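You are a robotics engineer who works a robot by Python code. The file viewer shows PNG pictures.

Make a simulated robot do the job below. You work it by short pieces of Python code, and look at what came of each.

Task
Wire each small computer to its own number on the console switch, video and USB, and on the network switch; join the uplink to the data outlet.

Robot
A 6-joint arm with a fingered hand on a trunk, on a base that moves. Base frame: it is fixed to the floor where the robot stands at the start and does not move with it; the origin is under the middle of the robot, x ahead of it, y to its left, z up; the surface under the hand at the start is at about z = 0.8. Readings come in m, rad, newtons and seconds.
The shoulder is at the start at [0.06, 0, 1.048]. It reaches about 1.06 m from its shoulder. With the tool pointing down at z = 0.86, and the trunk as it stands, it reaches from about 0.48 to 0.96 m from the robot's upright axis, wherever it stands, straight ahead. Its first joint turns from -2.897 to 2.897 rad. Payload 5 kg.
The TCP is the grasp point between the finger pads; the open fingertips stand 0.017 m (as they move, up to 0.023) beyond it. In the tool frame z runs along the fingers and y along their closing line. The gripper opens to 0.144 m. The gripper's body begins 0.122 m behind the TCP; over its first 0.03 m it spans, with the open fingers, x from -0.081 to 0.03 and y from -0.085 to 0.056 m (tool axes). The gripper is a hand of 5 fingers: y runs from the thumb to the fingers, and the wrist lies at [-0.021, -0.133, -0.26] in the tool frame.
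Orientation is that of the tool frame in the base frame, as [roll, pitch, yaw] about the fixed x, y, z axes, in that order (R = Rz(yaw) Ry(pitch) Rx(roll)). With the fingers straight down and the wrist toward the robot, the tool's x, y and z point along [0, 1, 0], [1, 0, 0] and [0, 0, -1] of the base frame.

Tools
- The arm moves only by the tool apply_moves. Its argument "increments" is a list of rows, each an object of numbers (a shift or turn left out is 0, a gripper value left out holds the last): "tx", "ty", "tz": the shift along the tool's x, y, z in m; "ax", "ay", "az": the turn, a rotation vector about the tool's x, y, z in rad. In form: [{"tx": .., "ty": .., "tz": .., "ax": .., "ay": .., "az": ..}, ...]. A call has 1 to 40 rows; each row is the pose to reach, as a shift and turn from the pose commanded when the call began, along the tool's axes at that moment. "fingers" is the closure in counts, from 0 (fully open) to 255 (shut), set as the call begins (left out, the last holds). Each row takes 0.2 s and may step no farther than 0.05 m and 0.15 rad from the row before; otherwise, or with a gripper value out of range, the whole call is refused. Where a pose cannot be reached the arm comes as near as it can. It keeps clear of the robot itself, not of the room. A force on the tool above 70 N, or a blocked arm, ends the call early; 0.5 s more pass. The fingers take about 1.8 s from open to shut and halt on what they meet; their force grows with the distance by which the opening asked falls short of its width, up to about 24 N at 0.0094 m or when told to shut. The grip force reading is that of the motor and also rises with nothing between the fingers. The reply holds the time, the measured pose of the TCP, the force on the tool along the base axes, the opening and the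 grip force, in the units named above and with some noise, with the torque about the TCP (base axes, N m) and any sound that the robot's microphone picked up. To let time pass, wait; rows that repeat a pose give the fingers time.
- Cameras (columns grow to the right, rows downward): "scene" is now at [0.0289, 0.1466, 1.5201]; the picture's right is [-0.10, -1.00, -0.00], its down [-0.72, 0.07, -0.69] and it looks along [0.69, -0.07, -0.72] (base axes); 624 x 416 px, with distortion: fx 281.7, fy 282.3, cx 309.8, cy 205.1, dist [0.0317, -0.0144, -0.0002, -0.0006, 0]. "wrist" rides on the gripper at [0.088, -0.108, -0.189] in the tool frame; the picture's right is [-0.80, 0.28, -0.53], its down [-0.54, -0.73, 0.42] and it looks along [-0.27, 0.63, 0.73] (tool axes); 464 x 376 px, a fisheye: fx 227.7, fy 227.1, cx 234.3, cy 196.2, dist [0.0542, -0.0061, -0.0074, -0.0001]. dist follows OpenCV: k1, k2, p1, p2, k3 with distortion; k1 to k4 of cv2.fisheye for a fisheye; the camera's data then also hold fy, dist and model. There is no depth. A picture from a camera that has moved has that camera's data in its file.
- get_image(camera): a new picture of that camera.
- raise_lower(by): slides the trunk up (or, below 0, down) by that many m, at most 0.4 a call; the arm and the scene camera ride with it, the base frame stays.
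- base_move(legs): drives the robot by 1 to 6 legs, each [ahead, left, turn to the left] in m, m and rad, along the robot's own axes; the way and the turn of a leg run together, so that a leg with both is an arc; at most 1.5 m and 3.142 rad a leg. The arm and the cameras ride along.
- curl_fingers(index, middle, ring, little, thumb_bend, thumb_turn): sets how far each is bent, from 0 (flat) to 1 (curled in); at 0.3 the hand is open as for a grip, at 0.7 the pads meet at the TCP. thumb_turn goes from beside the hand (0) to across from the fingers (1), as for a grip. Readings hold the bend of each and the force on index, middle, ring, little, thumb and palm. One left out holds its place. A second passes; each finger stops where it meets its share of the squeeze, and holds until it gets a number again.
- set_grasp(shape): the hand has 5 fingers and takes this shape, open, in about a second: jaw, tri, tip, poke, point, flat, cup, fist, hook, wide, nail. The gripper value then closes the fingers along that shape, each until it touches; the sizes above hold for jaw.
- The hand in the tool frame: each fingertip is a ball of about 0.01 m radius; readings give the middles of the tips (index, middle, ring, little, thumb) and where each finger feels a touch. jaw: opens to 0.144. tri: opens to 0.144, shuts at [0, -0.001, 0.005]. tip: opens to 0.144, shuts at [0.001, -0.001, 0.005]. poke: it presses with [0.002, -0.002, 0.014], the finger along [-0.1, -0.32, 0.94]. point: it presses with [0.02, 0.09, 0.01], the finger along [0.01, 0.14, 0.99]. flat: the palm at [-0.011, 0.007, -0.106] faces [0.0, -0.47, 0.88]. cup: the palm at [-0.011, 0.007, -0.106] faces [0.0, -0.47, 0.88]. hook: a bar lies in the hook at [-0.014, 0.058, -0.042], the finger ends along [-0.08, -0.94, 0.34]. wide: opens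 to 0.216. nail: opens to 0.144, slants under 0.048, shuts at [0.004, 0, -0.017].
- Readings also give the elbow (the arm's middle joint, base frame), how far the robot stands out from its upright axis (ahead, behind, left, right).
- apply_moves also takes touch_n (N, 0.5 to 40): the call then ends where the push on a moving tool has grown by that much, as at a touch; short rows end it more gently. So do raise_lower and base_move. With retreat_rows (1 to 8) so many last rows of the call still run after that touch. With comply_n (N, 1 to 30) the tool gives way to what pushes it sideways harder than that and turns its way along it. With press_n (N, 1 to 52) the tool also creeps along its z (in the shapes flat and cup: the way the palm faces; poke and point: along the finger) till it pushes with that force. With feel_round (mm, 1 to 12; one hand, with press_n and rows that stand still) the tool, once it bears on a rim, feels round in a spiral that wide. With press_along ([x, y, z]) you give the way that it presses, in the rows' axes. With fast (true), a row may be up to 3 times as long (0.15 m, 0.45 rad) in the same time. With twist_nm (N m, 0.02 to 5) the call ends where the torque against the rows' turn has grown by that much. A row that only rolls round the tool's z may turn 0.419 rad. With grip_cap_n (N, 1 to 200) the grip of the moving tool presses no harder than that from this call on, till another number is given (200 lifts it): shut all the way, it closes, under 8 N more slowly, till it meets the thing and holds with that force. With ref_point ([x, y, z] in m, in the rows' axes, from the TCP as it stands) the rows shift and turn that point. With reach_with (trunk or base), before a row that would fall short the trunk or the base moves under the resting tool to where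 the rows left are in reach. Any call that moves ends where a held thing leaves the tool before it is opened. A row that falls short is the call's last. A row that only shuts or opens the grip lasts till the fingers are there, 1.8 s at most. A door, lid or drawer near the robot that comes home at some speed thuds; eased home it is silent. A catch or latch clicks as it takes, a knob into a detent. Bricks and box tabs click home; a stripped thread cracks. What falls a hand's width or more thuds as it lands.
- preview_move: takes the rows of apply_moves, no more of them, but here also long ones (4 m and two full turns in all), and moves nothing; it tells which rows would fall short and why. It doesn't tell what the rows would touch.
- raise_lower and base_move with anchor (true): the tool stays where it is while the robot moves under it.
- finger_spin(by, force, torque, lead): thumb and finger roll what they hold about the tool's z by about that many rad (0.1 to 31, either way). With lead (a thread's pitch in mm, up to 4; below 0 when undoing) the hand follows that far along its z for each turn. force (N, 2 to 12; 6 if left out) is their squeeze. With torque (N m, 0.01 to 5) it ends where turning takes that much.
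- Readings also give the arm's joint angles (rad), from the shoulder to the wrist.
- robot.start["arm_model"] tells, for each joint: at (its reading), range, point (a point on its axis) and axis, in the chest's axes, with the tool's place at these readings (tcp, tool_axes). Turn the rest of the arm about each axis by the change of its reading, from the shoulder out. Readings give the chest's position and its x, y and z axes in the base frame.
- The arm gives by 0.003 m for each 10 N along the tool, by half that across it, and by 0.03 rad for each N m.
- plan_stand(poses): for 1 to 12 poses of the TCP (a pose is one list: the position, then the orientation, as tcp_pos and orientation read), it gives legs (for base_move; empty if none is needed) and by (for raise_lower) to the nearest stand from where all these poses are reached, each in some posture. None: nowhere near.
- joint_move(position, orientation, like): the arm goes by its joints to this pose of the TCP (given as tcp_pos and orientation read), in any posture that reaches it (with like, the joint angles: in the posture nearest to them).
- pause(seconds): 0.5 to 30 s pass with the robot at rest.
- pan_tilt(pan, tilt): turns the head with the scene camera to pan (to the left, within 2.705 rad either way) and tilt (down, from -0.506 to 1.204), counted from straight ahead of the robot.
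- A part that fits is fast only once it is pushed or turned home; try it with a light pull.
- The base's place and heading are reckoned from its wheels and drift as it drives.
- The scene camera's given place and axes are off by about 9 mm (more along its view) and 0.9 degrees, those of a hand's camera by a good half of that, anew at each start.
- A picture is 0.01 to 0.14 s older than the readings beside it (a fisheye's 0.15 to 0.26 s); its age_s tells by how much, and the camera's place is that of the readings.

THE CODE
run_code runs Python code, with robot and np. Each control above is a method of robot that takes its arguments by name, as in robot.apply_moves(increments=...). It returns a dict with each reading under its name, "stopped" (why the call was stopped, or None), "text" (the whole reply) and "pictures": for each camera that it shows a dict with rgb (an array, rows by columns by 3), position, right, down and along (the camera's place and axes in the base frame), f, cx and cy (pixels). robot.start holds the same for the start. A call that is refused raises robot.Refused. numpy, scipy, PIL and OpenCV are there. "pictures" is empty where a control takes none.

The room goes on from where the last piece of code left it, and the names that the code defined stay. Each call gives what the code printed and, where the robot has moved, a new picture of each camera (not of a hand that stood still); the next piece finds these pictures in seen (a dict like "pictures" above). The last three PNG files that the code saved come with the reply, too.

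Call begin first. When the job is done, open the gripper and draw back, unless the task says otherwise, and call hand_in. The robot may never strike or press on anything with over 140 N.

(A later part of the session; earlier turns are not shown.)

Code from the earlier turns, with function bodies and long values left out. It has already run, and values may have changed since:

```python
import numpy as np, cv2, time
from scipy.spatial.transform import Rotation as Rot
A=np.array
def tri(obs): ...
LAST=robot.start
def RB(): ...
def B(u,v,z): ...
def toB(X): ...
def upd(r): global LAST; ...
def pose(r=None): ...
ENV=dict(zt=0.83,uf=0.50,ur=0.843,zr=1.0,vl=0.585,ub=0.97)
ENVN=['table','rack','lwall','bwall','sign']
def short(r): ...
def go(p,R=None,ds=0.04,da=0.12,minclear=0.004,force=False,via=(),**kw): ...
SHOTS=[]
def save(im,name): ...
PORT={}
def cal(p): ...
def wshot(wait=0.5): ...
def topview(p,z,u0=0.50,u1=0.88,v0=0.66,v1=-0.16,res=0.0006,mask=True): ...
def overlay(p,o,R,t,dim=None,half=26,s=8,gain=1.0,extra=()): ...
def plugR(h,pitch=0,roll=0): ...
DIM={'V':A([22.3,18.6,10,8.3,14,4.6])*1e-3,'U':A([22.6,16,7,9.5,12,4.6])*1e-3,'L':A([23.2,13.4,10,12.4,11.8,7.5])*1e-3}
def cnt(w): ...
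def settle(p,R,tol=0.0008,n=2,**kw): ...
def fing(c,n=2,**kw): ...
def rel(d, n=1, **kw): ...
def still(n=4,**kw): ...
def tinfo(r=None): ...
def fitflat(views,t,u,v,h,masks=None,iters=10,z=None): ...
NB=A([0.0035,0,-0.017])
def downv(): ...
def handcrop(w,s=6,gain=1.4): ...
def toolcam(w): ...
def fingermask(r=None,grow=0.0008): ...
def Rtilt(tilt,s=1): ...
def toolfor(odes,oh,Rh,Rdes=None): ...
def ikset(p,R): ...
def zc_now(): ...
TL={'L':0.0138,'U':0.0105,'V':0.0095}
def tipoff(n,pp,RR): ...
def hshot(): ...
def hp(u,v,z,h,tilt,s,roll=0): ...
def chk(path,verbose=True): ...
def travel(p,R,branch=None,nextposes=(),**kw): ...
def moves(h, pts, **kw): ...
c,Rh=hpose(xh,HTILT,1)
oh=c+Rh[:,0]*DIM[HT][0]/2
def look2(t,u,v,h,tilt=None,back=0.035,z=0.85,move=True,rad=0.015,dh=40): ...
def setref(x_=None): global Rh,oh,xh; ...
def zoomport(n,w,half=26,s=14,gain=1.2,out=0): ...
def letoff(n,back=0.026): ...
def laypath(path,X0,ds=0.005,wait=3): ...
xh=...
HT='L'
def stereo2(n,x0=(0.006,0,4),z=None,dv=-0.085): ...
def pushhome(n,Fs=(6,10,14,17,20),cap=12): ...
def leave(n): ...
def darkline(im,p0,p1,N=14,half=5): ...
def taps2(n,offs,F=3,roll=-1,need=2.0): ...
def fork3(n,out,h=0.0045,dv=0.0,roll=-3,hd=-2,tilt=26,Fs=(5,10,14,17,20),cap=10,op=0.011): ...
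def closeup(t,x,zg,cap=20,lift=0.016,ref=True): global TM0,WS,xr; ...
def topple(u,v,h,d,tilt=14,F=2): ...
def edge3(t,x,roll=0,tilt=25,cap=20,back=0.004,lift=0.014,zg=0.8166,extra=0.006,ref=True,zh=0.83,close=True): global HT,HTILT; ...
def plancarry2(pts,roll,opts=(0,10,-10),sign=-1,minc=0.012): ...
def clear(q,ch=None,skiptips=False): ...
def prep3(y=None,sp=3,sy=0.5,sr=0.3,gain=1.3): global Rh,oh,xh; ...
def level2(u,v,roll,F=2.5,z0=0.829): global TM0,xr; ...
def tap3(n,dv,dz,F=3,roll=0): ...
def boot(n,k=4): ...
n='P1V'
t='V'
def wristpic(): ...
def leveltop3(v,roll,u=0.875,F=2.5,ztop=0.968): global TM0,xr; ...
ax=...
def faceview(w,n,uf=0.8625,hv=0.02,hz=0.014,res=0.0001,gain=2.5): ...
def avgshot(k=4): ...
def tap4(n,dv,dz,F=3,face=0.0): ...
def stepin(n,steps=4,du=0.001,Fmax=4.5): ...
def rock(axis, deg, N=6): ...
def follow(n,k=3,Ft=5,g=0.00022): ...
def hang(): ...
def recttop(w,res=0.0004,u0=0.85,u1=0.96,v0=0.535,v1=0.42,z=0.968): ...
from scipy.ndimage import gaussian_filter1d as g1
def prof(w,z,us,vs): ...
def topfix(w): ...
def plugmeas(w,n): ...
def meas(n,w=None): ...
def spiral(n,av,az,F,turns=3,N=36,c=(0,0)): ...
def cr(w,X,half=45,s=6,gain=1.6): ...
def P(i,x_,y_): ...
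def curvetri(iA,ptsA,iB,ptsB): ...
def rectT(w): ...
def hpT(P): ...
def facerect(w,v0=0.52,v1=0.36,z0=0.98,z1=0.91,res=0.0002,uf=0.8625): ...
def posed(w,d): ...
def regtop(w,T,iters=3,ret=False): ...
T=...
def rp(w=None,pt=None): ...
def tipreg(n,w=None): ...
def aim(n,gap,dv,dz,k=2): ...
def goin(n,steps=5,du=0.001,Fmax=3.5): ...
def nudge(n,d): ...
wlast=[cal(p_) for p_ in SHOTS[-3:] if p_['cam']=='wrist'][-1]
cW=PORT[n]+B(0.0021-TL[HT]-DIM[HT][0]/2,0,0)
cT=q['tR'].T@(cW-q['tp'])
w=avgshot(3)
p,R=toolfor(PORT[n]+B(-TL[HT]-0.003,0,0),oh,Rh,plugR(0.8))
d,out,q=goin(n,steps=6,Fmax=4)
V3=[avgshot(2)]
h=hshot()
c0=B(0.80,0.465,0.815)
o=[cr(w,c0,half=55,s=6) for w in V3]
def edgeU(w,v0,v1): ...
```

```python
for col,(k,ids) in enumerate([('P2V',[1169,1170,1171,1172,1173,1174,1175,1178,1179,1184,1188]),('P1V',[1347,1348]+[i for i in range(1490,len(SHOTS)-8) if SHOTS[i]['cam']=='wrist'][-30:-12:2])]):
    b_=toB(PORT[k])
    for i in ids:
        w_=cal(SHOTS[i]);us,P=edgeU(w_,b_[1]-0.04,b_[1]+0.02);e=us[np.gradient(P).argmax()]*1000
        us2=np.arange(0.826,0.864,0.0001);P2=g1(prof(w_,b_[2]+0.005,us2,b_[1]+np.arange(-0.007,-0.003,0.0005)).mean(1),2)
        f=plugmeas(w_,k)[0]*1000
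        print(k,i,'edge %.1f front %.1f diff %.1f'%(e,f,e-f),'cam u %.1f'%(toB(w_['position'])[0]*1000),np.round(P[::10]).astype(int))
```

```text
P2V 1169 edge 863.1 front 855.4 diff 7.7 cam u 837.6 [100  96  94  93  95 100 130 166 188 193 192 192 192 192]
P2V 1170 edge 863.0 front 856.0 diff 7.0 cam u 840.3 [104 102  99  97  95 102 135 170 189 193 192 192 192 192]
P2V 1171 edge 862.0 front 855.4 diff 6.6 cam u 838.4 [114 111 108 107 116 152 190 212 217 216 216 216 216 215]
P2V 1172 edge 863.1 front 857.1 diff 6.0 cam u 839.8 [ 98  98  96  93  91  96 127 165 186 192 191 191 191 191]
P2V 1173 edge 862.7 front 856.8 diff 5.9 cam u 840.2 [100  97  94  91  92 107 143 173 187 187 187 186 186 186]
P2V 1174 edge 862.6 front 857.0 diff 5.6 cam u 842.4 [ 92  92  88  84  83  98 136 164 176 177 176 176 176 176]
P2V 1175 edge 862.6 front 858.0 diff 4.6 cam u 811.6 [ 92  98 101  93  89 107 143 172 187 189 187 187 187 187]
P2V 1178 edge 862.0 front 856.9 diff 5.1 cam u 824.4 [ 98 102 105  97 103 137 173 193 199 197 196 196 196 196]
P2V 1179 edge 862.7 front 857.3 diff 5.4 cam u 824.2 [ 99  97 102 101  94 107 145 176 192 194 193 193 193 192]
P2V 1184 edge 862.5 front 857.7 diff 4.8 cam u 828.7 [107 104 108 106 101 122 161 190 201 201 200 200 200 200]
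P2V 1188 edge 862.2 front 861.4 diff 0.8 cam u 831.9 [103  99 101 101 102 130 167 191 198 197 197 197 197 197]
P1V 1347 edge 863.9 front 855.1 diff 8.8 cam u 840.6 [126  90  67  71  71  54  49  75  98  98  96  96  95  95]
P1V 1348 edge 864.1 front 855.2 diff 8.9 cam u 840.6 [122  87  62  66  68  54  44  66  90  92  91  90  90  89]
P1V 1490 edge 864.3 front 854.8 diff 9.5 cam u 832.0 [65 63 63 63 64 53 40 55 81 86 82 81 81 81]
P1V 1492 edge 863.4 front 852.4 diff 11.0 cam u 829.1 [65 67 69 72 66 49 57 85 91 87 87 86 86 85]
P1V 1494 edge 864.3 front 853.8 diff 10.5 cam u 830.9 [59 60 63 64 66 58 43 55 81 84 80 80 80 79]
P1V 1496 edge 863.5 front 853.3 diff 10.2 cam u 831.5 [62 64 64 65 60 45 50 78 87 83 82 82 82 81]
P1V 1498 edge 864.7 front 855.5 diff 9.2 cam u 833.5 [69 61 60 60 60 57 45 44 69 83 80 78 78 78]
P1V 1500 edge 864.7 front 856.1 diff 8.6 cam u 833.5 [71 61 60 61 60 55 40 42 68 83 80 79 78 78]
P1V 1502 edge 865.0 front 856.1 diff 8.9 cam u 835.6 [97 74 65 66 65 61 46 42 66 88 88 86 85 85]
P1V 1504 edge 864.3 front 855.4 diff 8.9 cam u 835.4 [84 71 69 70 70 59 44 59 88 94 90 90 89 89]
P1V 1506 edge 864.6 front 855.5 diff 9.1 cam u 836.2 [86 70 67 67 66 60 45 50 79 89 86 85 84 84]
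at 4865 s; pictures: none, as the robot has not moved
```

```python
print(ENVN,ENV if 'ENV' in globals() else '')
for tilt in (0,10,20,25):
    for nm,(u,v,z,h) in dict(port=(0.84,0.482,0.943,0),fork=(0.825,0.482,0.937,0),top=(0.877,0.47,0.985,0),pick=(0.78,0.553,0.816,50),pick2=(0.76,0.53,0.816,30)).items():
        p,R=hp(u,v,z,h,tilt,-1,0);print(tilt,nm,[(np.round(q[[0,3,4,5,6]],2).tolist(),round(clear(q,skiptips=True)[0],3),clear(q,skiptips=True)[1:]) for q in ikset(p,R)])
```

```text
['table', 'rack', 'lwall', 'bwall', 'sign'] {'zt': 0.8003, 'uf': 0.51, 'ur': 0.8625, 'zr': 0.968, 'vl': 0.637, 'ub': 0.99}
0 port [([-0.24, 1.0, -2.07, -1.25, 1.82], 0.008, ('rack', 1)), ([-0.24, 1.0, 0.39, 1.25, -2.01], 0.008, ('rack', 1))]
0 fork [([-0.25, 1.09, -2.06, -1.2, 1.77], 0.019, ('rack', 1)), ([-0.25, 1.1, 0.42, 1.2, -2.03], 0.019, ('rack', 1))]
0 top [([-0.21, 0.72, -2.05, -1.44, 2.0], 0.025, ('bwall', 5)), ([-0.21, 0.72, 0.26, 1.44, -1.97], 0.025, ('bwall', 5))]
0 pick []
0 pick2 [([-0.35, 0.86, -2.04, -1.43, 1.51], 0.0, ('rack', 9)), ([-0.35, 0.87, 0.28, 1.43, -2.45], 0.0, ('rack', 9))]
10 port [([-0.26, 1.24, -2.06, -0.97, 1.53], 0.014, ('rack', 1)), ([-0.26, 1.25, 0.56, 0.97, -2.13], 0.014, ('rack', 1))]
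10 fork [([-0.27, 1.32, -2.04, -0.94, 1.48], 0.026, ('rack', 1)), ([-0.26, 1.32, 0.6, 0.94, -2.15], 0.026, ('rack', 1))]
10 top [([-0.23, 1.05, -2.1, -1.13, 1.69], 0.037, ('rack', 1)), ([-0.23, 1.05, 0.43, 1.13, -2.07], 0.037, ('rack', 1))]
10 pick [([-0.38, 0.54, -1.98, -1.67, 1.34], -0.009, ('rack', 9)), ([-0.38, 0.54, 0.15, 1.67, -2.81], -0.009, ('rack', 9))]
10 pick2 [([-0.34, 1.14, -2.0, -1.17, 1.16], 0.024, ('rack', 9)), ([-0.34, 1.15, 0.5, 1.17, -2.62], 0.024, ('rack', 9))]
20 port [([-0.28, 1.44, -1.96, -0.74, 1.19], 0.019, ('rack', 1)), ([-0.28, 1.44, 0.8, 0.74, -2.33], 0.019, ('rack', 1))]
20 fork [([-0.28, 1.5, -1.92, -0.71, 1.13], 0.032, ('rack', 1)), ([-0.28, 1.51, 0.86, 0.71, -2.38], 0.032, ('rack', 1))]
20 top [([-0.24, 1.28, -2.05, -0.86, 1.37], 0.035, ('rack', 1)), ([-0.24, 1.28, 0.64, 0.86, -2.22], 0.035, ('rack', 1))]
20 pick [([-0.35, 0.9, -1.95, -1.4, 0.95], 0.001, ('rack', 9)), ([-0.35, 0.91, 0.39, 1.4, -2.99], 0.001, ('rack', 9))]
20 pick2 [([-0.33, 1.35, -1.85, -0.99, 0.8], 0.034, ('table', 1)), ([-0.33, 1.35, 0.76, 0.99, -2.87], 0.034, ('table', 1))]
25 port [([-0.29, 1.53, -1.84, -0.64, 0.98], 0.022, ('rack', 1)), ([-0.29, 1.53, 0.97, 0.64, -2.49], 0.022, ('rack', 1))]
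25 fork [([-0.29, 1.59, -1.79, -0.61, 0.91], 0.036, ('rack', 1)), ([-0.29, 1.59, 1.03, 0.61, -2.55], 0.036, ('rack', 1))]
25 top [([-0.25, 1.38, -1.98, -0.74, 1.19], 0.034, ('rack', 1)), ([-0.25, 1.38, 0.77, 0.74, -2.34], 0.034, ('rack', 1))]
25 pick [([-0.34, 1.02, -1.9, -1.32, 0.78], 0.007, ('rack', 9))]
25 pick2 [([-0.33, 1.44, -1.74, -0.93, 0.6], 0.032, ('table', 1))]
at 4865 s; pictures: none, as the robot has not moved
```

```python
for nm,pts in [('tip',[(72,312),(338,172)]),('rearR',[(190,208),(402,215)]),('rearL',[(228,285),(368,250)]),('kink',[(248,230),(400,268)])]:
    X,e=tri([P(i,*pts[i]) for i in range(2)]) if callable(P) else (None,None)
    print(nm,toB(X) if X is not None else None,e)
```

```text
tip None None
rearR None None
rearL None None
kink None None
at 4865 s; pictures: none, as the robot has not moved
```

```python
def P(i,x_,y_): return (V3[i],o[i][1]+A([x_,y_])/6-0.5+0.0833)
for nm,pts in [('tip',[(72,312),(338,172)]),('rearR',[(190,208),(402,215)]),('rearL',[(228,285),(368,250)]),('kink',[(248,230),(400,268)]),('K1U rear',[(235,85),(505,222)])]:
    X,e=tri([P(i,*pts[i]) for i in range(2)]);print(nm,toB(X),np.round(e,1))
fr=curvetri(0,[(265,248),(290,278),(320,305),(370,330),(430,345)],1,[(400,268),(365,275),(342,298),(325,345),(308,410),(297,480),(292,540)])
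kv=curvetri(0,[(240,303),(280,317),(320,323)],1,[(375,255),(350,290),(325,330),(305,390),(290,470)])
```

```text
tip [0.8473 0.4826 0.8276] [0.7 0.5]
rearR [0.8326 0.4545 0.8339] [0. 0.]
rearL [0.8229 0.464  0.8245] [1.3 0.9]
kink [0.8224 0.4526 0.8225] [0. 0.]
K1U rear [0.8361 0.4262 0.8342] [1.8 1.3]
(265, 248) [0.817  0.4554 0.8267] [0. 0.]
(290, 278) [0.8097 0.4597 0.8286] [0.1 0. ]
(320, 305) [0.8026 0.4622 0.826 ] [0. 0.]
(370, 330) [0.7921 0.4629 0.8205] [0.1 0.1]
(430, 345) [0.7801 0.4612 0.8179] [0.1 0. ]
(240, 303) [0.8198 0.4664 0.815 ] [0. 0.]
(280, 317) [0.8107 0.4663 0.8168] [0. 0.]
(320, 323) [0.8021 0.465  0.8205] [0. 0.]
at 4865 s; pictures: none, as the robot has not moved
```

```python
HTILT=25
travel(*hp(0.785,0.46,0.90,0,25,1,10),branch=1,fingers=cnt(0.013),grip_cap_n=200);print(LAST['joint angles'])
p,R=hp(0.805,0.4595,0.855,0,25,1,10);go(p,R,ds=0.01,minclear=0.0);w0=wshot()
p,R=hp(0.805,0.4595,0.833,0,25,1,10);go(p,R,ds=0.004,minclear=0.0);settle(p,R);print(short(LAST),tinfo(),toB(pose()[0]+pose()[1]@NB));w1=wshot()
r=still(7,fingers=255,grip_cap_n=10);print(short(r),tinfo());w2=wshot()
r=rel([0,0,0.012],n=4,touch_n=2);r=still(3);print(short(r),tinfo());w3=wshot()
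save(np.hstack([cr(w_,B(0.815,0.462,0.828),s=4)[0] for w_ in (w0,w1,w2,w3)]),'a.png')
```

```text
jmove B[0.8286 0.403  1.0232] F[ 0.7  0.5 -0.6] w0.0344 ff0.0 st=None  [-0.548, 0.63, 0.0, 1.466, -1.063, 1.314, 2.283]
[-0.665, 0.85, 0.0, 1.484, -1.082, 1.176, 2.608]
off by 0.0042 0.008 time: 4875.0
tcp_pos: [0.9035, 0.2339, 0.8394]
orientation: [-2.942, -0.433, -0.354]
force: [-0.2, 0.2, 0.4]
torque: [0.01, -0.03, 0.01]
width: 0.0126
finger_force: 0.2
shape: nail
bend: [0.73, 0.93, 0.95, 0.96, 0.52, 1.0]
finger forces: [0.1, 0.1, 0.0, 0.1, 0.1, 0.1]
fingertips: [[0.0036, 0.0172, -
B[0.8095 0.4628 0.8179] F[-0.4  0.2  0.8] w0.0126 ff0.0 st=None  ff[0.0, 0.0, 0.0, 0.0, 0.0, 0.0] tipI[0.0036, 0.0172, -0.0155] tipT[0.0033, -0.0173, -0.0178] touchINone touchTNone [0.8054 0.46   0.8345]
B[0.8093 0.4627 0.8178] F[-0.5  0.2  0. ] w0.0001 ff10.1 st=None  ff[0.0, 0.1, 0.0, 0.0, 0.0, 0.1] tipI[0.0059, 0.0077, -0.0138] tipT[0.004, -0.0108, -0.0163] touchINone touchTNone
B[0.8095 0.4616 0.8289] F[ 0.3 -0.   0.4] w0.0001 ff10.0 st=None  ff[0.0, 0.0, 0.0, 0.0, 0.0, 0.0] tipI[0.0059, 0.0077, -0.0138] tipT[0.004, -0.0108, -0.0163] touchINone touchTNone
at 4884 s; pictures: scene, wrist, a.png
```

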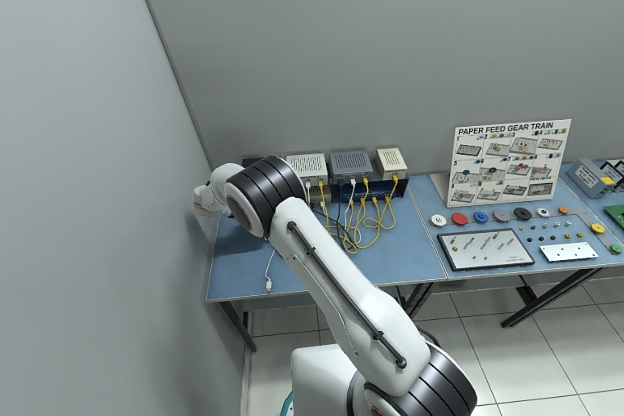

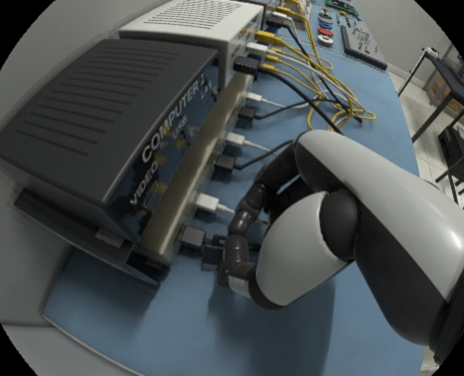

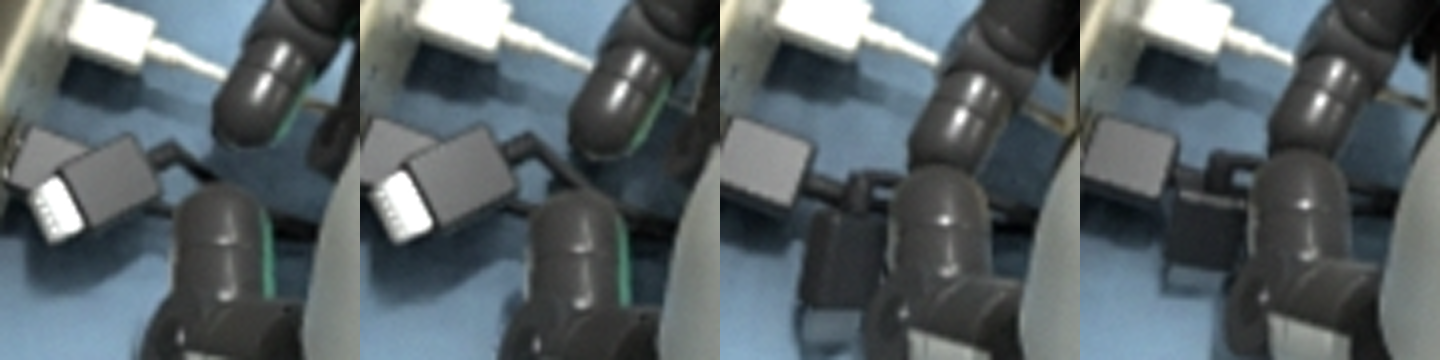

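```python
ims=[]
path=[hp(0.80,0.462,0.865,0,25,1,10),hp(0.79,0.468,0.885,5,25,1,10),hp(0.775,0.50,0.885,30,25,1,10),hp(0.765,0.52,0.88,45,25,1,10)]
ok=chk(path)
if ok:
    for p,R in path:
        go(p,R,ds=0.005,da=0.04);upd(robot.pause(seconds=1));w=wshot();ims.append(cr(w,p+R@A([0.01,0,0]),s=4)[0])
    save(np.hstack(ims),'a.png')
```

```text
True [-0.64  0.73  0.    1.77 -1.32  0.54  2.53] (0.022246744639240194, 'lwall', 10) 0.09 every row is in reach
at 4897 s; pictures: scene, wrist, a.png
```

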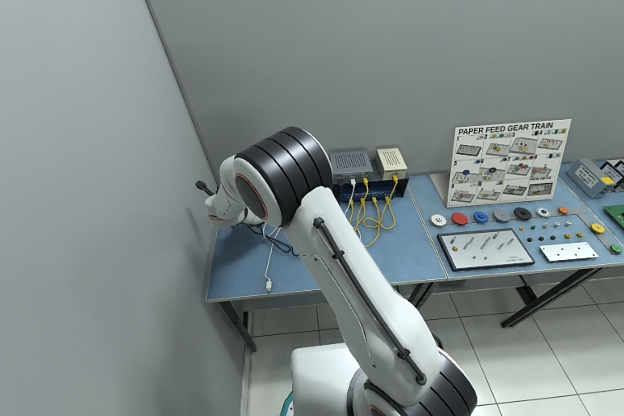

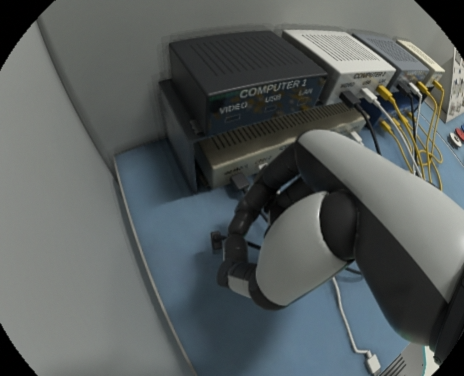

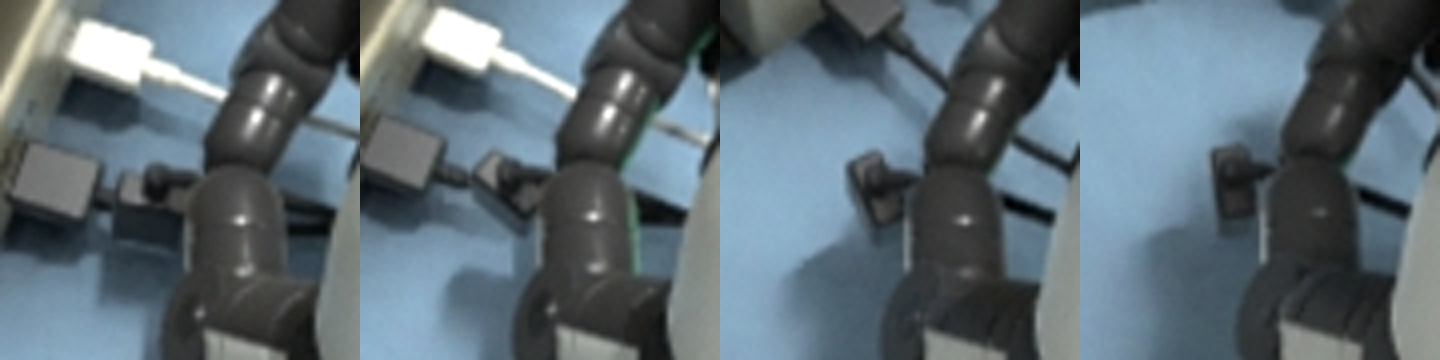

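```python
hd=27;dv_=plugR(hd+12)[:,0];db=toB(dv_);X0=A([0.742,0.533]);ims=[]
path=[hp(X0[0],X0[1],0.875,hd,31,1,12)]
for s_,z_ in [(0.0,0.857),(0.010,0.852),(0.022,0.845),(0.034,0.833),(0.043,0.820)]: path.append(hp(X0[0]-db[0]*s_,X0[1]-db[1]*s_,z_,hd,31,1,12 if z_>0.83 else 9))
ok=chk(path)
if ok:
    for k,(p,R) in enumerate(path):
        go(p,R,ds=0.004,da=0.04,minclear=0)
        if k==0: upd(robot.pause(seconds=2))
        w=wshot();ims.append(cr(w,p+R@A([0.012,0,0]),s=3)[0])
    save(np.hstack(ims),'a.png');print(short(LAST),tinfo())
```

```text
False [-0.76  0.8   0.    1.77 -1.4   0.73  2.96] ('ikfail', 6, 9, [-0.76, 0.8, 0.0, 1.81, -1.44, 0.71, 3.0]) 0.11 would fall short: row 8, 9, 10 (row 8: joint 6 at its end (1 is at the shoulder); short by 0.01 m and 0.017 rad; another posture of the arm reaches the last pose; with reach_with the robot looks for a
at 4897 s; pictures: scene, wrist
```

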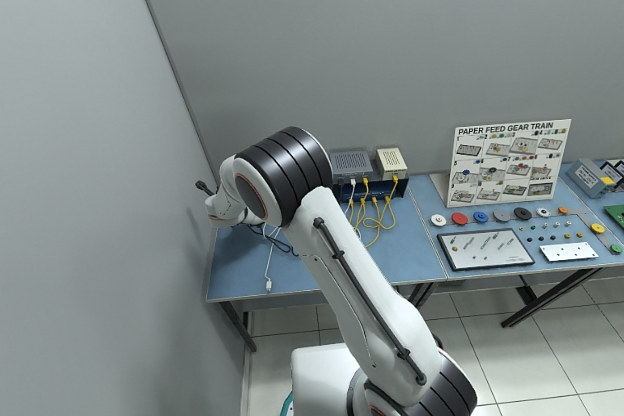

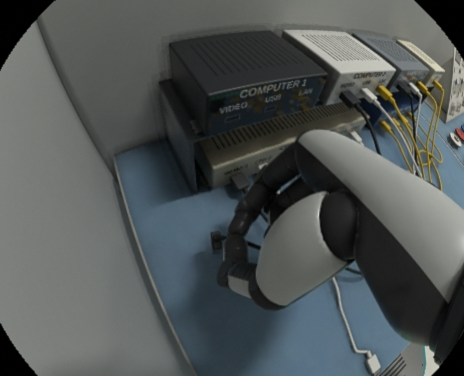

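```python
X0=A([0.747,0.531]);ims=[]
path=[hp(X0[0],X0[1],0.875,hd,27,1,13)]
for s_,z_,tl,ro in [(0.0,0.857,27,13),(0.010,0.852,26,13),(0.022,0.845,25,12),(0.034,0.833,23,11),(0.043,0.820,22,9)]: path.append(hp(X0[0]-db[0]*s_,X0[1]-db[1]*s_,z_,hd,tl,1,ro))
ok=chk(path)
if ok:
    for k,(p,R) in enumerate(path):
        go(p,R,ds=0.004,da=0.04,minclear=0)
        if k==0: upd(robot.pause(seconds=2))
        w=wshot();ims.append(cr(w,p+R@A([0.012,0,0]),s=3)[0])
    save(np.hstack(ims),'a.png');print(short(LAST),tinfo())
```

```text
True [-0.75  0.84  0.    1.75 -1.27  0.78  2.72] (0.02191146450178763, 'lwall', 8) 0.05 every row is in reach

B[0.715  0.5077 0.8035] F[ 0.3  0.5 -0.7] w0.0001 ff9.9 st=None  ff[0.1, 0.1, 0.0, 0.0, 0.0, 0.0] tipI[0.0059, 0.0077, -0.0138] tipT[0.004, -0.0108, -0.0163] touchINone touchTNone
at 4911 s; pictures: scene, wrist, a.png
```

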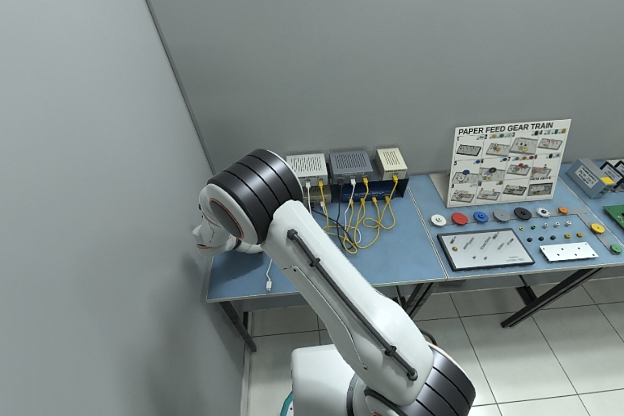

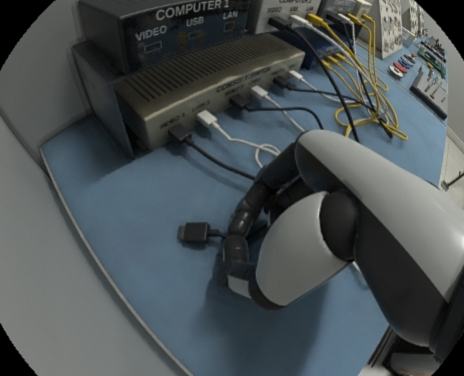

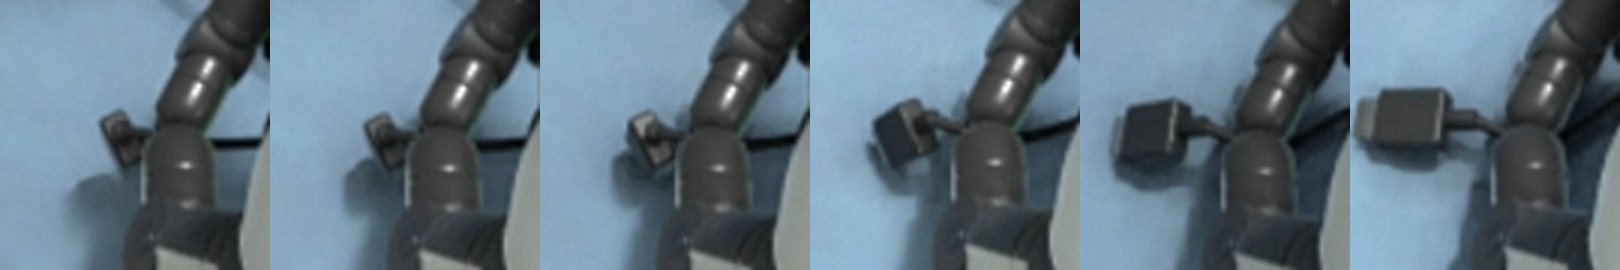

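```python
rel([-0.005,0.005,-0.003],n=4);fing(cnt(0.014),n=4,grip_cap_n=200);rel([0,0,0.028],n=5,fingers=cnt(0.036))
x,im,w=look2(t,0.737,0.533,40,tilt=25,move=False,rad=0.02);save(im,'b.png');save(topview(w,0.808,u0=0.66,u1=0.86,v0=0.62,v1=0.42,res=0.0003),'a.png')
for tilt in (0,5,10):
    p,R=hp(x[0],x[1],0.816,x[2],tilt,-1,0);print(tilt,[(np.round(q[[0,3,4,5,6]],2).tolist(),round(clear(q,skiptips=True)[0],3),clear(q,skiptips=True)[1:]) for q in ikset(p,R)])
```

```text
plug [ 0.7412  0.5332 11.5623] coarse [ 0.741  0.534 12.   ] 0.67
0 [([-0.36, 1.24, -2.0, -1.05, 1.45], 0.036, ('rack', 7)), ([-0.36, 1.24, 0.58, 1.05, -2.26], 0.036, ('rack', 7))]
5 [([-0.36, 1.34, -1.95, -0.94, 1.28], 0.036, ('table', 1)), ([-0.36, 1.34, 0.69, 0.94, -2.36], 0.036, ('table', 1))]
10 [([-0.37, 1.44, -1.88, -0.83, 1.1], 0.036, ('table', 1)), ([-0.37, 1.44, 0.83, 0.83, -2.48], 0.036, ('table', 1))]
at 4916 s; pictures: scene, wrist, b.png, a.png
```

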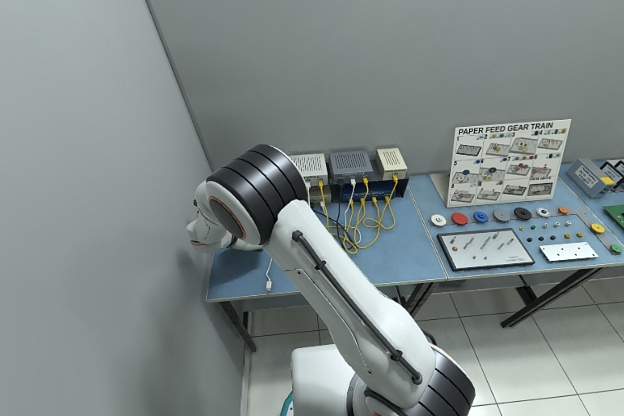

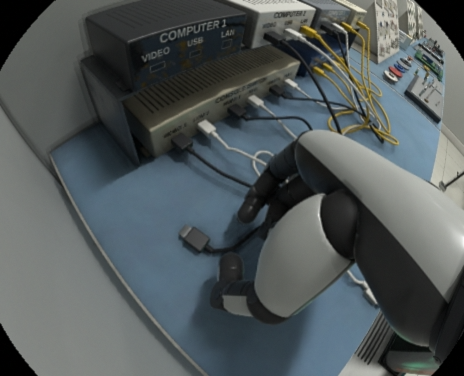

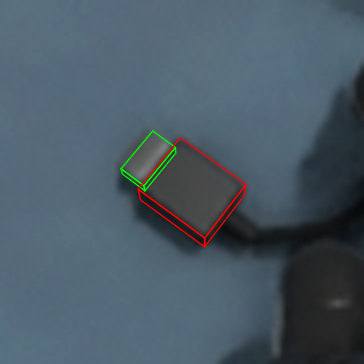

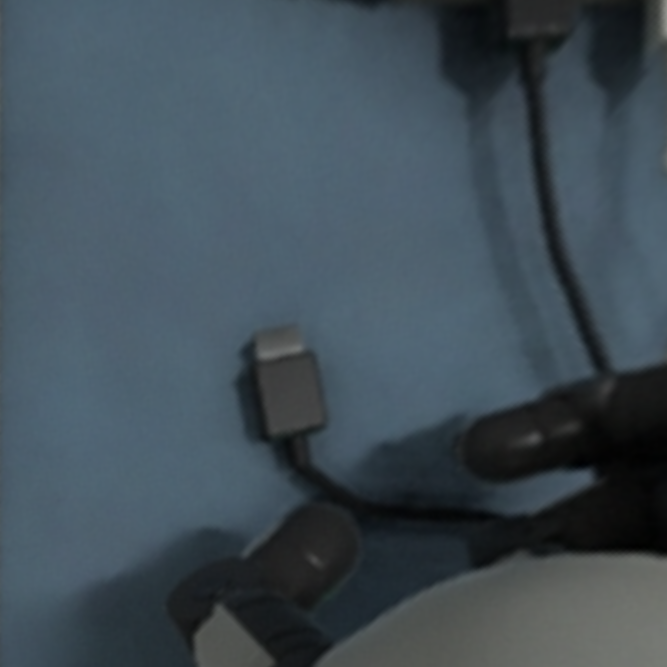

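```python
HS=-1;HTILT=2
def hang():
    p,R=pose();return np.round(Rot.from_matrix(RB().T@R@Rtilt(HTILT,HS)).as_euler('ZYX',degrees=True),1)
go(*hp(0.71,0.47,0.90,25,22,1,9),ds=0.02)
pl,Rl=hp(x[0]+0.028,x[1]+0.004,0.86,x[2],HTILT,-1,0)
print([(np.round(q,2),clear(q)) for q in ikset(pl,Rl)])
travel(*hp(0.72,0.50,0.93,x[2],HTILT,-1,0),branch=1,fingers=cnt(0.036),grip_cap_n=200);print(LAST['joint angles'],hang())
go(pl,Rl,ds=0.015);w=avgshot(2);x1,(o_,Rp)=fitflat([w],t,*x,masks=[fingermask()]);print(x1);save(overlay(w,o_,Rp,t,gain=1.3,half=45,s=5),'a.png')
```

```text
[(array([-0.35,  1.05,  0.  ,  1.17, -2.03, -1.11,  1.52]), (0.028256208716059633, 'rack', 12)), (array([-0.35,  1.05,  0.  ,  1.17,  0.51,  1.11, -2.22]), (0.02825099011154654, 'rack', 12))]
jmove B[0.7245 0.5021 0.9136] F[0.3 0.1 0.4] w0.0320 ff0.1 st=None  [-0.325, 0.775, 0.0, 1.482, 0.524, 1.1, -2.258]
[-0.323, 0.771, 0.0, 1.491, 0.534, 1.093, -2.271] [11.5 -0.1 -0.1]
[ 0.7414  0.5332 11.0316]
at 4929 s; pictures: scene, wrist, a.png
```

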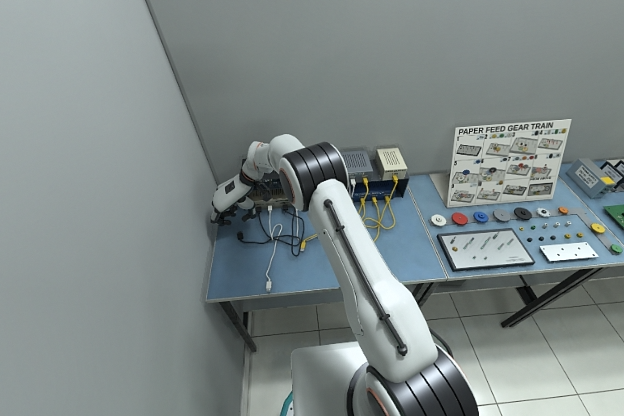

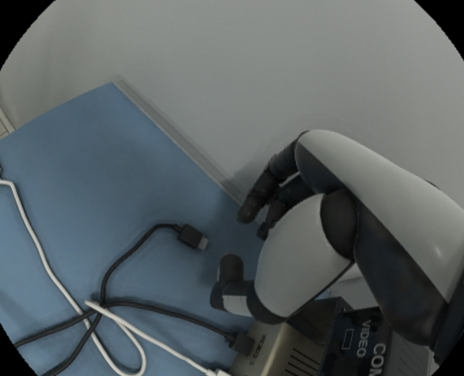

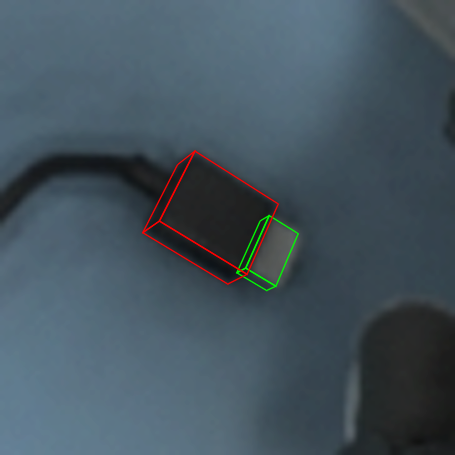

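```python
x=A([0.7413,0.5332,11.2]);Rp=plugR(x[2])
p,R=hp(x[0],x[1],0.832,x[2],HTILT,-1,0);p=p-Rp[:,0]*0.002+R[:,1]*0.001
go(p,R,fingers=cnt(0.0245),grip_cap_n=200,ds=0.01);still(2);settle(p,R)
rel([0,0,0.8165-zc_now()],n=6,touch_n=3);r=still(3);print('zc %.4f'%zc_now(),r['mean force'],tinfo());w0=avgshot(2)
x2,(o_,Rp_)=fitflat([w0],t,*x,masks=[fingermask()]);print(x2,w0['tR'].T@(B(x2[0],x2[1],0.805)-w0['tp']))
save(np.hstack([handcrop(w0,6),cv2.resize(overlay(w0,o_,Rp_,t,gain=1.4),(540,540))]),'a.png')
```

```text
zc 0.8157 [-0.28, -0.03, 0.3] ff[0.0, 0.0, 0.0, 0.0, 0.0, 0.0] tipI[0.0035, 0.0229, -0.0152] tipT[0.003, -0.0227, -0.0167] touchINone touchTNone
[ 0.7416  0.5324 11.0808] [ 0.0026 -0.0013 -0.0054]
at 4936 s; pictures: scene, wrist, a.png
```

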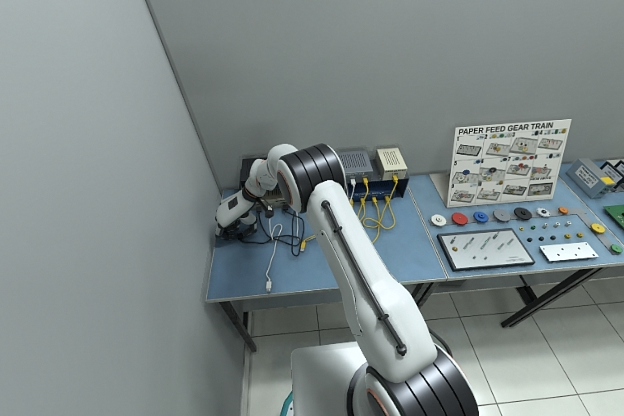

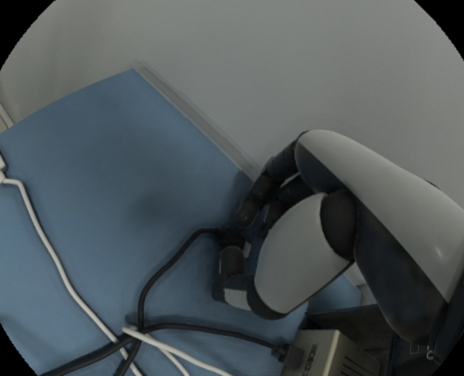

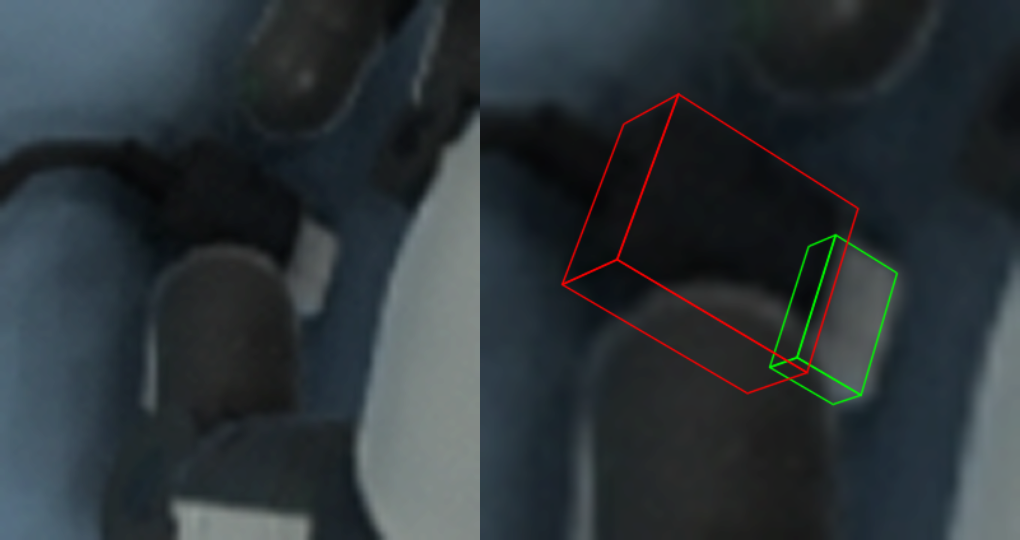

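```python
moves(x[2],[(-0.0008,0,0),(-0.0015,0,0)]);r=still(2);print('zc %.4f'%zc_now())
r=still(10,fingers=255,grip_cap_n=20);print('zc %.4f'%zc_now(),short(r),tinfo());w1=avgshot(2)
x3,(o3,R3)=fitflat([w1],t,*x2,masks=[fingermask()]);c=w1['tR'].T@(o3-R3[:,0]*DIM[t][0]/2-w1['tp']);e=Rot.from_matrix(Rtilt(HTILT,HS).T@w1['tR'].T@R3).as_euler('ZYX',degrees=True);xr=np.r_[c,e[0],-e[1],e[2]];print(x3,xr)
rel([0,0,0.012],n=4);r=still(3);print(short(r),tinfo());w2=avgshot(2)
save(np.hstack([handcrop(w1,5,gain=2),cv2.resize(overlay(w1,o3,R3,t,gain=2),(450,450)),handcrop(w2,5,gain=2)]),'a.png')
```

```text
zc 0.8174
zc 0.8178 B[0.7433 0.5351 0.8009] F[ 0.4 -0.3  0.8] w0.0119 ff20.4 st=None  ff[16.0, 0.0, 0.0, 0.1, 15.6, 0.0] tipI[0.0052, 0.0154, -0.0149] tipT[0.0025, -0.0192, -0.0181] touchI[0.0006, 0.009, -0.007] touchT[-0.001, -0.0105, -0.008]
[ 0.7421  0.5336 14.2083] [ 0.0007 -0.0004 -0.0046  3.0856  0.2041  0.3439]
B[0.7422 0.5351 0.812 ] F[ 0.9  0.1 -0.5] w0.0109 ff20.3 st=None  ff[16.2, 0.0, 0.0, 0.0, 16.2, 0.0] tipI[0.0052, 0.0154, -0.0149] tipT[0.004, -0.0194, -0.0169] touchI[0.0, 0.0091, -0.0077] touchT[-0.0008, -0.0106, -0.0059]
at 4944 s; pictures: scene, wrist, a.png
```

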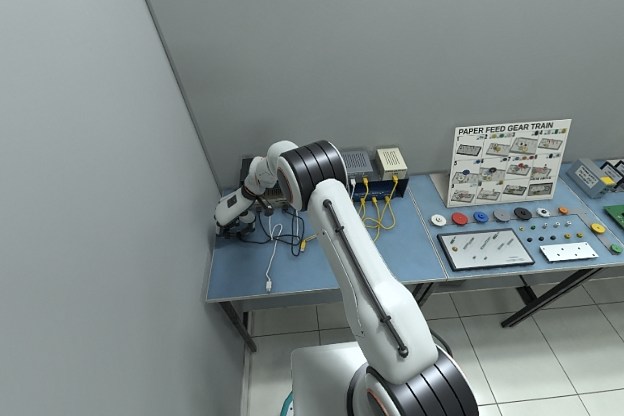

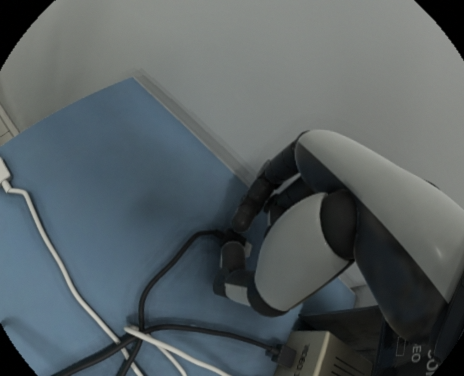

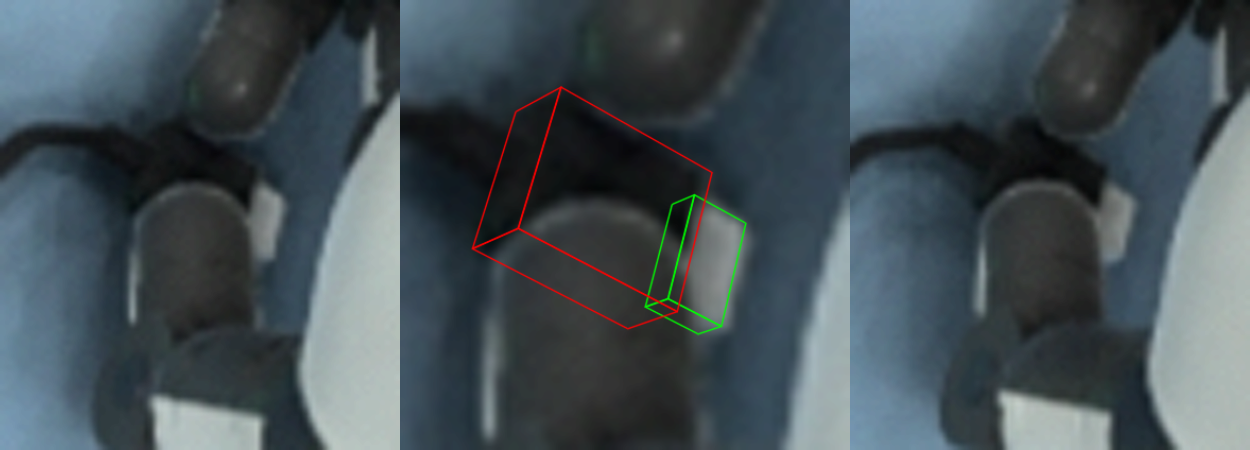

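```python
rel([0,0,0.819-zc_now()],n=4);r=still(6,press_n=1.5,press_along=downv());z0=zc_now();print('set zc %.4f'%z0,tinfo())
fing(cnt(0.0225),n=4,grip_cap_n=200);moves(x[2],[(-0.001,0,-0.0004),(-0.002,0,-0.0008)]);r=still(3);print('zc %.4f'%zc_now(),r['mean force'],tinfo())
r=still(10,fingers=255,grip_cap_n=20);print('zc %.4f'%zc_now(),short(r),tinfo());w1=avgshot(2)
x3,(o3,R3)=fitflat([w1],t,*x2,masks=[fingermask()]);c=w1['tR'].T@(o3-R3[:,0]*DIM[t][0]/2-w1['tp']);e=Rot.from_matrix(Rtilt(HTILT,HS).T@w1['tR'].T@R3).as_euler('ZYX',degrees=True);xr=np.r_[c,e[0],-e[1],e[2]];print(x3,xr)
rel([0,0,0.012],n=4);r=still(3);print(short(r),tinfo());w2=avgshot(2)
save(np.hstack([handcrop(w1,5,gain=2),cv2.resize(overlay(w1,o3,R3,t,gain=2),(450,450)),handcrop(w2,5,gain=2)]),'a.png')
```

```text
set zc 0.8181 ff[17.1, 0.0, 0.1, 0.1, 16.6, 0.1] tipI[0.0052, 0.0154, -0.0149] tipT[0.0043, -0.0187, -0.0163] touchI[0.0009, 0.0097, -0.008] touchT[-0.0008, -0.0108, -0.0063]
zc 0.8180 [-0.26, 0.04, 0.0] ff[0.0, 0.0, 0.0, 0.0, 0.1, 0.0] tipI[0.0049, 0.0219, -0.0147] tipT[0.0029, -0.0227, -0.017] touchINone touchTNone
zc 0.8174 B[0.7399 0.5339 0.8005] F[ 0.1 -0.3  3.1] w0.0114 ff19.9 st=None  ff[15.6, 0.0, 0.0, 0.0, 15.9, 0.0] tipI[0.0043, 0.0166, -0.0149] tipT[0.0031, -0.0195, -0.0179] touchI[0.0001, 0.0092, -0.0071] touchT[-0.0007, -0.0115, -0.0068]
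[ 0.74    0.5333 13.5891] [-0.0001 -0.0008 -0.0052  2.3792  0.1658  0.3847]
B[0.7401 0.5342 0.8115] F[-0.9 -0.   0. ] w0.0109 ff20.0 st=None  ff[16.6, 0.0, 0.1, 0.0, 16.9, 0.1] tipI[0.0055, 0.0148, -0.0148] tipT[0.003, -0.0191, -0.0169] touchI[0.0001, 0.009, -0.0071] touchT[-0.0006, -0.0114, -0.0073]
at 4956 s; pictures: scene, wrist, a.png
```

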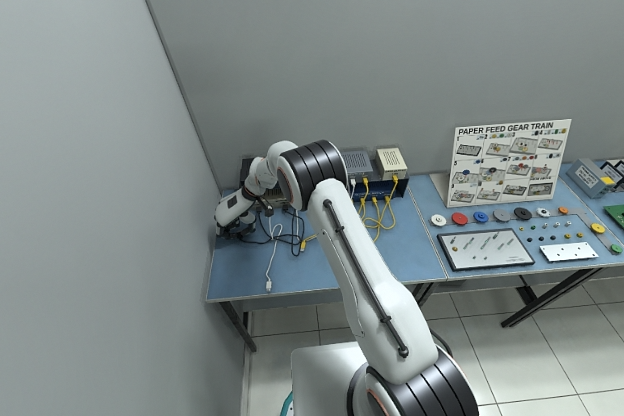

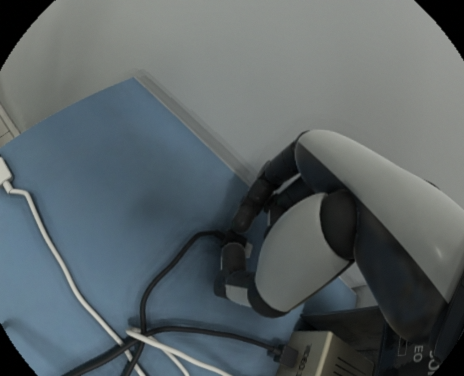

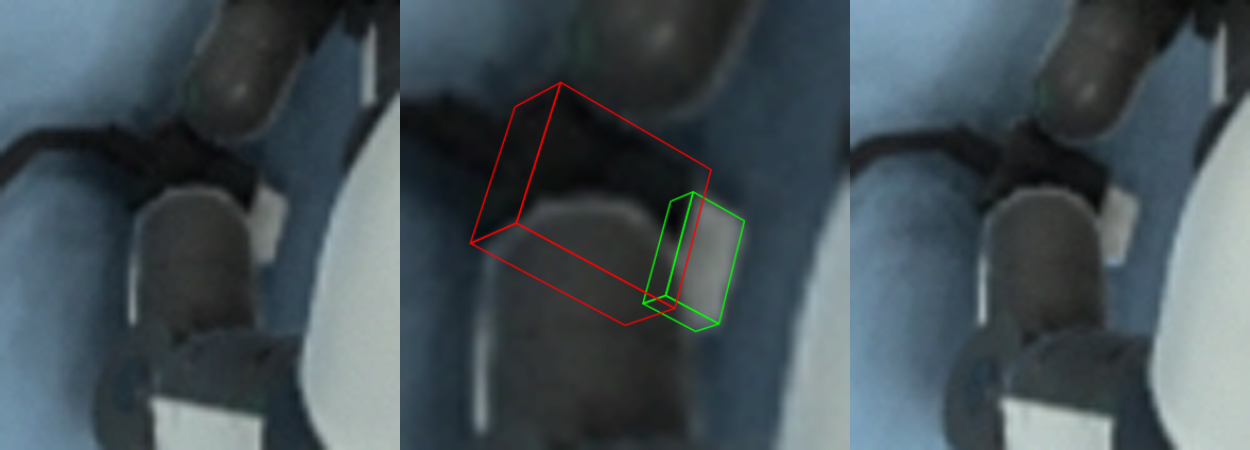

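```python
rel([0,0,0.819-zc_now()],n=4);r=still(6,press_n=1.5,press_along=downv());z0=zc_now();print('set zc %.4f'%z0,tinfo())
fing(cnt(0.0225),n=4,grip_cap_n=200);moves(x[2],[(-0.001,0,-0.0004),(-0.002,0,-0.0009),(-0.003,0,-0.0014)]);r=still(3);print('zc %.4f'%zc_now(),r['mean force'],tinfo())
r=still(10,fingers=255,grip_cap_n=20);print('zc %.4f'%zc_now(),short(r),tinfo());w1=avgshot(2)
x3,(o3,R3)=fitflat([w1],t,*x3,masks=[fingermask()]);c=w1['tR'].T@(o3-R3[:,0]*DIM[t][0]/2-w1['tp']);e=Rot.from_matrix(Rtilt(HTILT,HS).T@w1['tR'].T@R3).as_euler('ZYX',degrees=True);xr=np.r_[c,e[0],-e[1],e[2]];print(x3,xr)
rel([0,0,0.012],n=4);r=still(3);print(short(r),tinfo());w2=avgshot(2)
save(np.hstack([handcrop(w1,5,gain=2),cv2.resize(overlay(w1,o3,R3,t,gain=2),(450,450)),handcrop(w2,5,gain=2)]),'a.png')
```

```text
set zc 0.8188 ff[17.1, 0.1, 0.1, 0.0, 17.8, 0.1] tipI[0.0055, 0.0148, -0.0148] tipT[0.0038, -0.0192, -0.0168] touchI[-0.0007, 0.0088, -0.0069] touchT[-0.0004, -0.0118, -0.0051]
zc 0.8167 [0.2, 0.09, 0.38] ff[0.0, 0.0, 0.0, 0.0, 0.0, 0.1] tipI[0.0033, 0.0223, -0.016] tipT[0.0025, -0.0234, -0.0184] touchINone touchTNone
zc 0.8171 B[0.738  0.5339 0.8002] F[-0.2 -1.4  0.3] w0.0123 ff19.7 st=None  ff[16.0, 0.0, 0.0, 0.0, 17.5, 0.1] tipI[0.0045, 0.0155, -0.0145] tipT[0.0031, -0.0194, -0.0174] touchI[-0.0009, 0.0088, -0.0079] touchT[-0.0021, -0.0116, -0.0082]
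[ 0.7402  0.5335 11.5553] [-0.0021 -0.0005 -0.0059  0.3953  0.1818  0.3754]
B[0.7369 0.534  0.811 ] F[ 0.6 -0.  -0.5] w0.0126 ff20.3 st=None  ff[15.7, 0.0, 0.1, 0.1, 15.8, 0.1] tipI[0.0045, 0.0155, -0.0145] tipT[0.0031, -0.0194, -0.0174] touchI[-0.0013, 0.0083, -0.0073] touchT[-0.0015, -0.0111, -0.0074]
at 4968 s; pictures: scene, wrist, a.png
```

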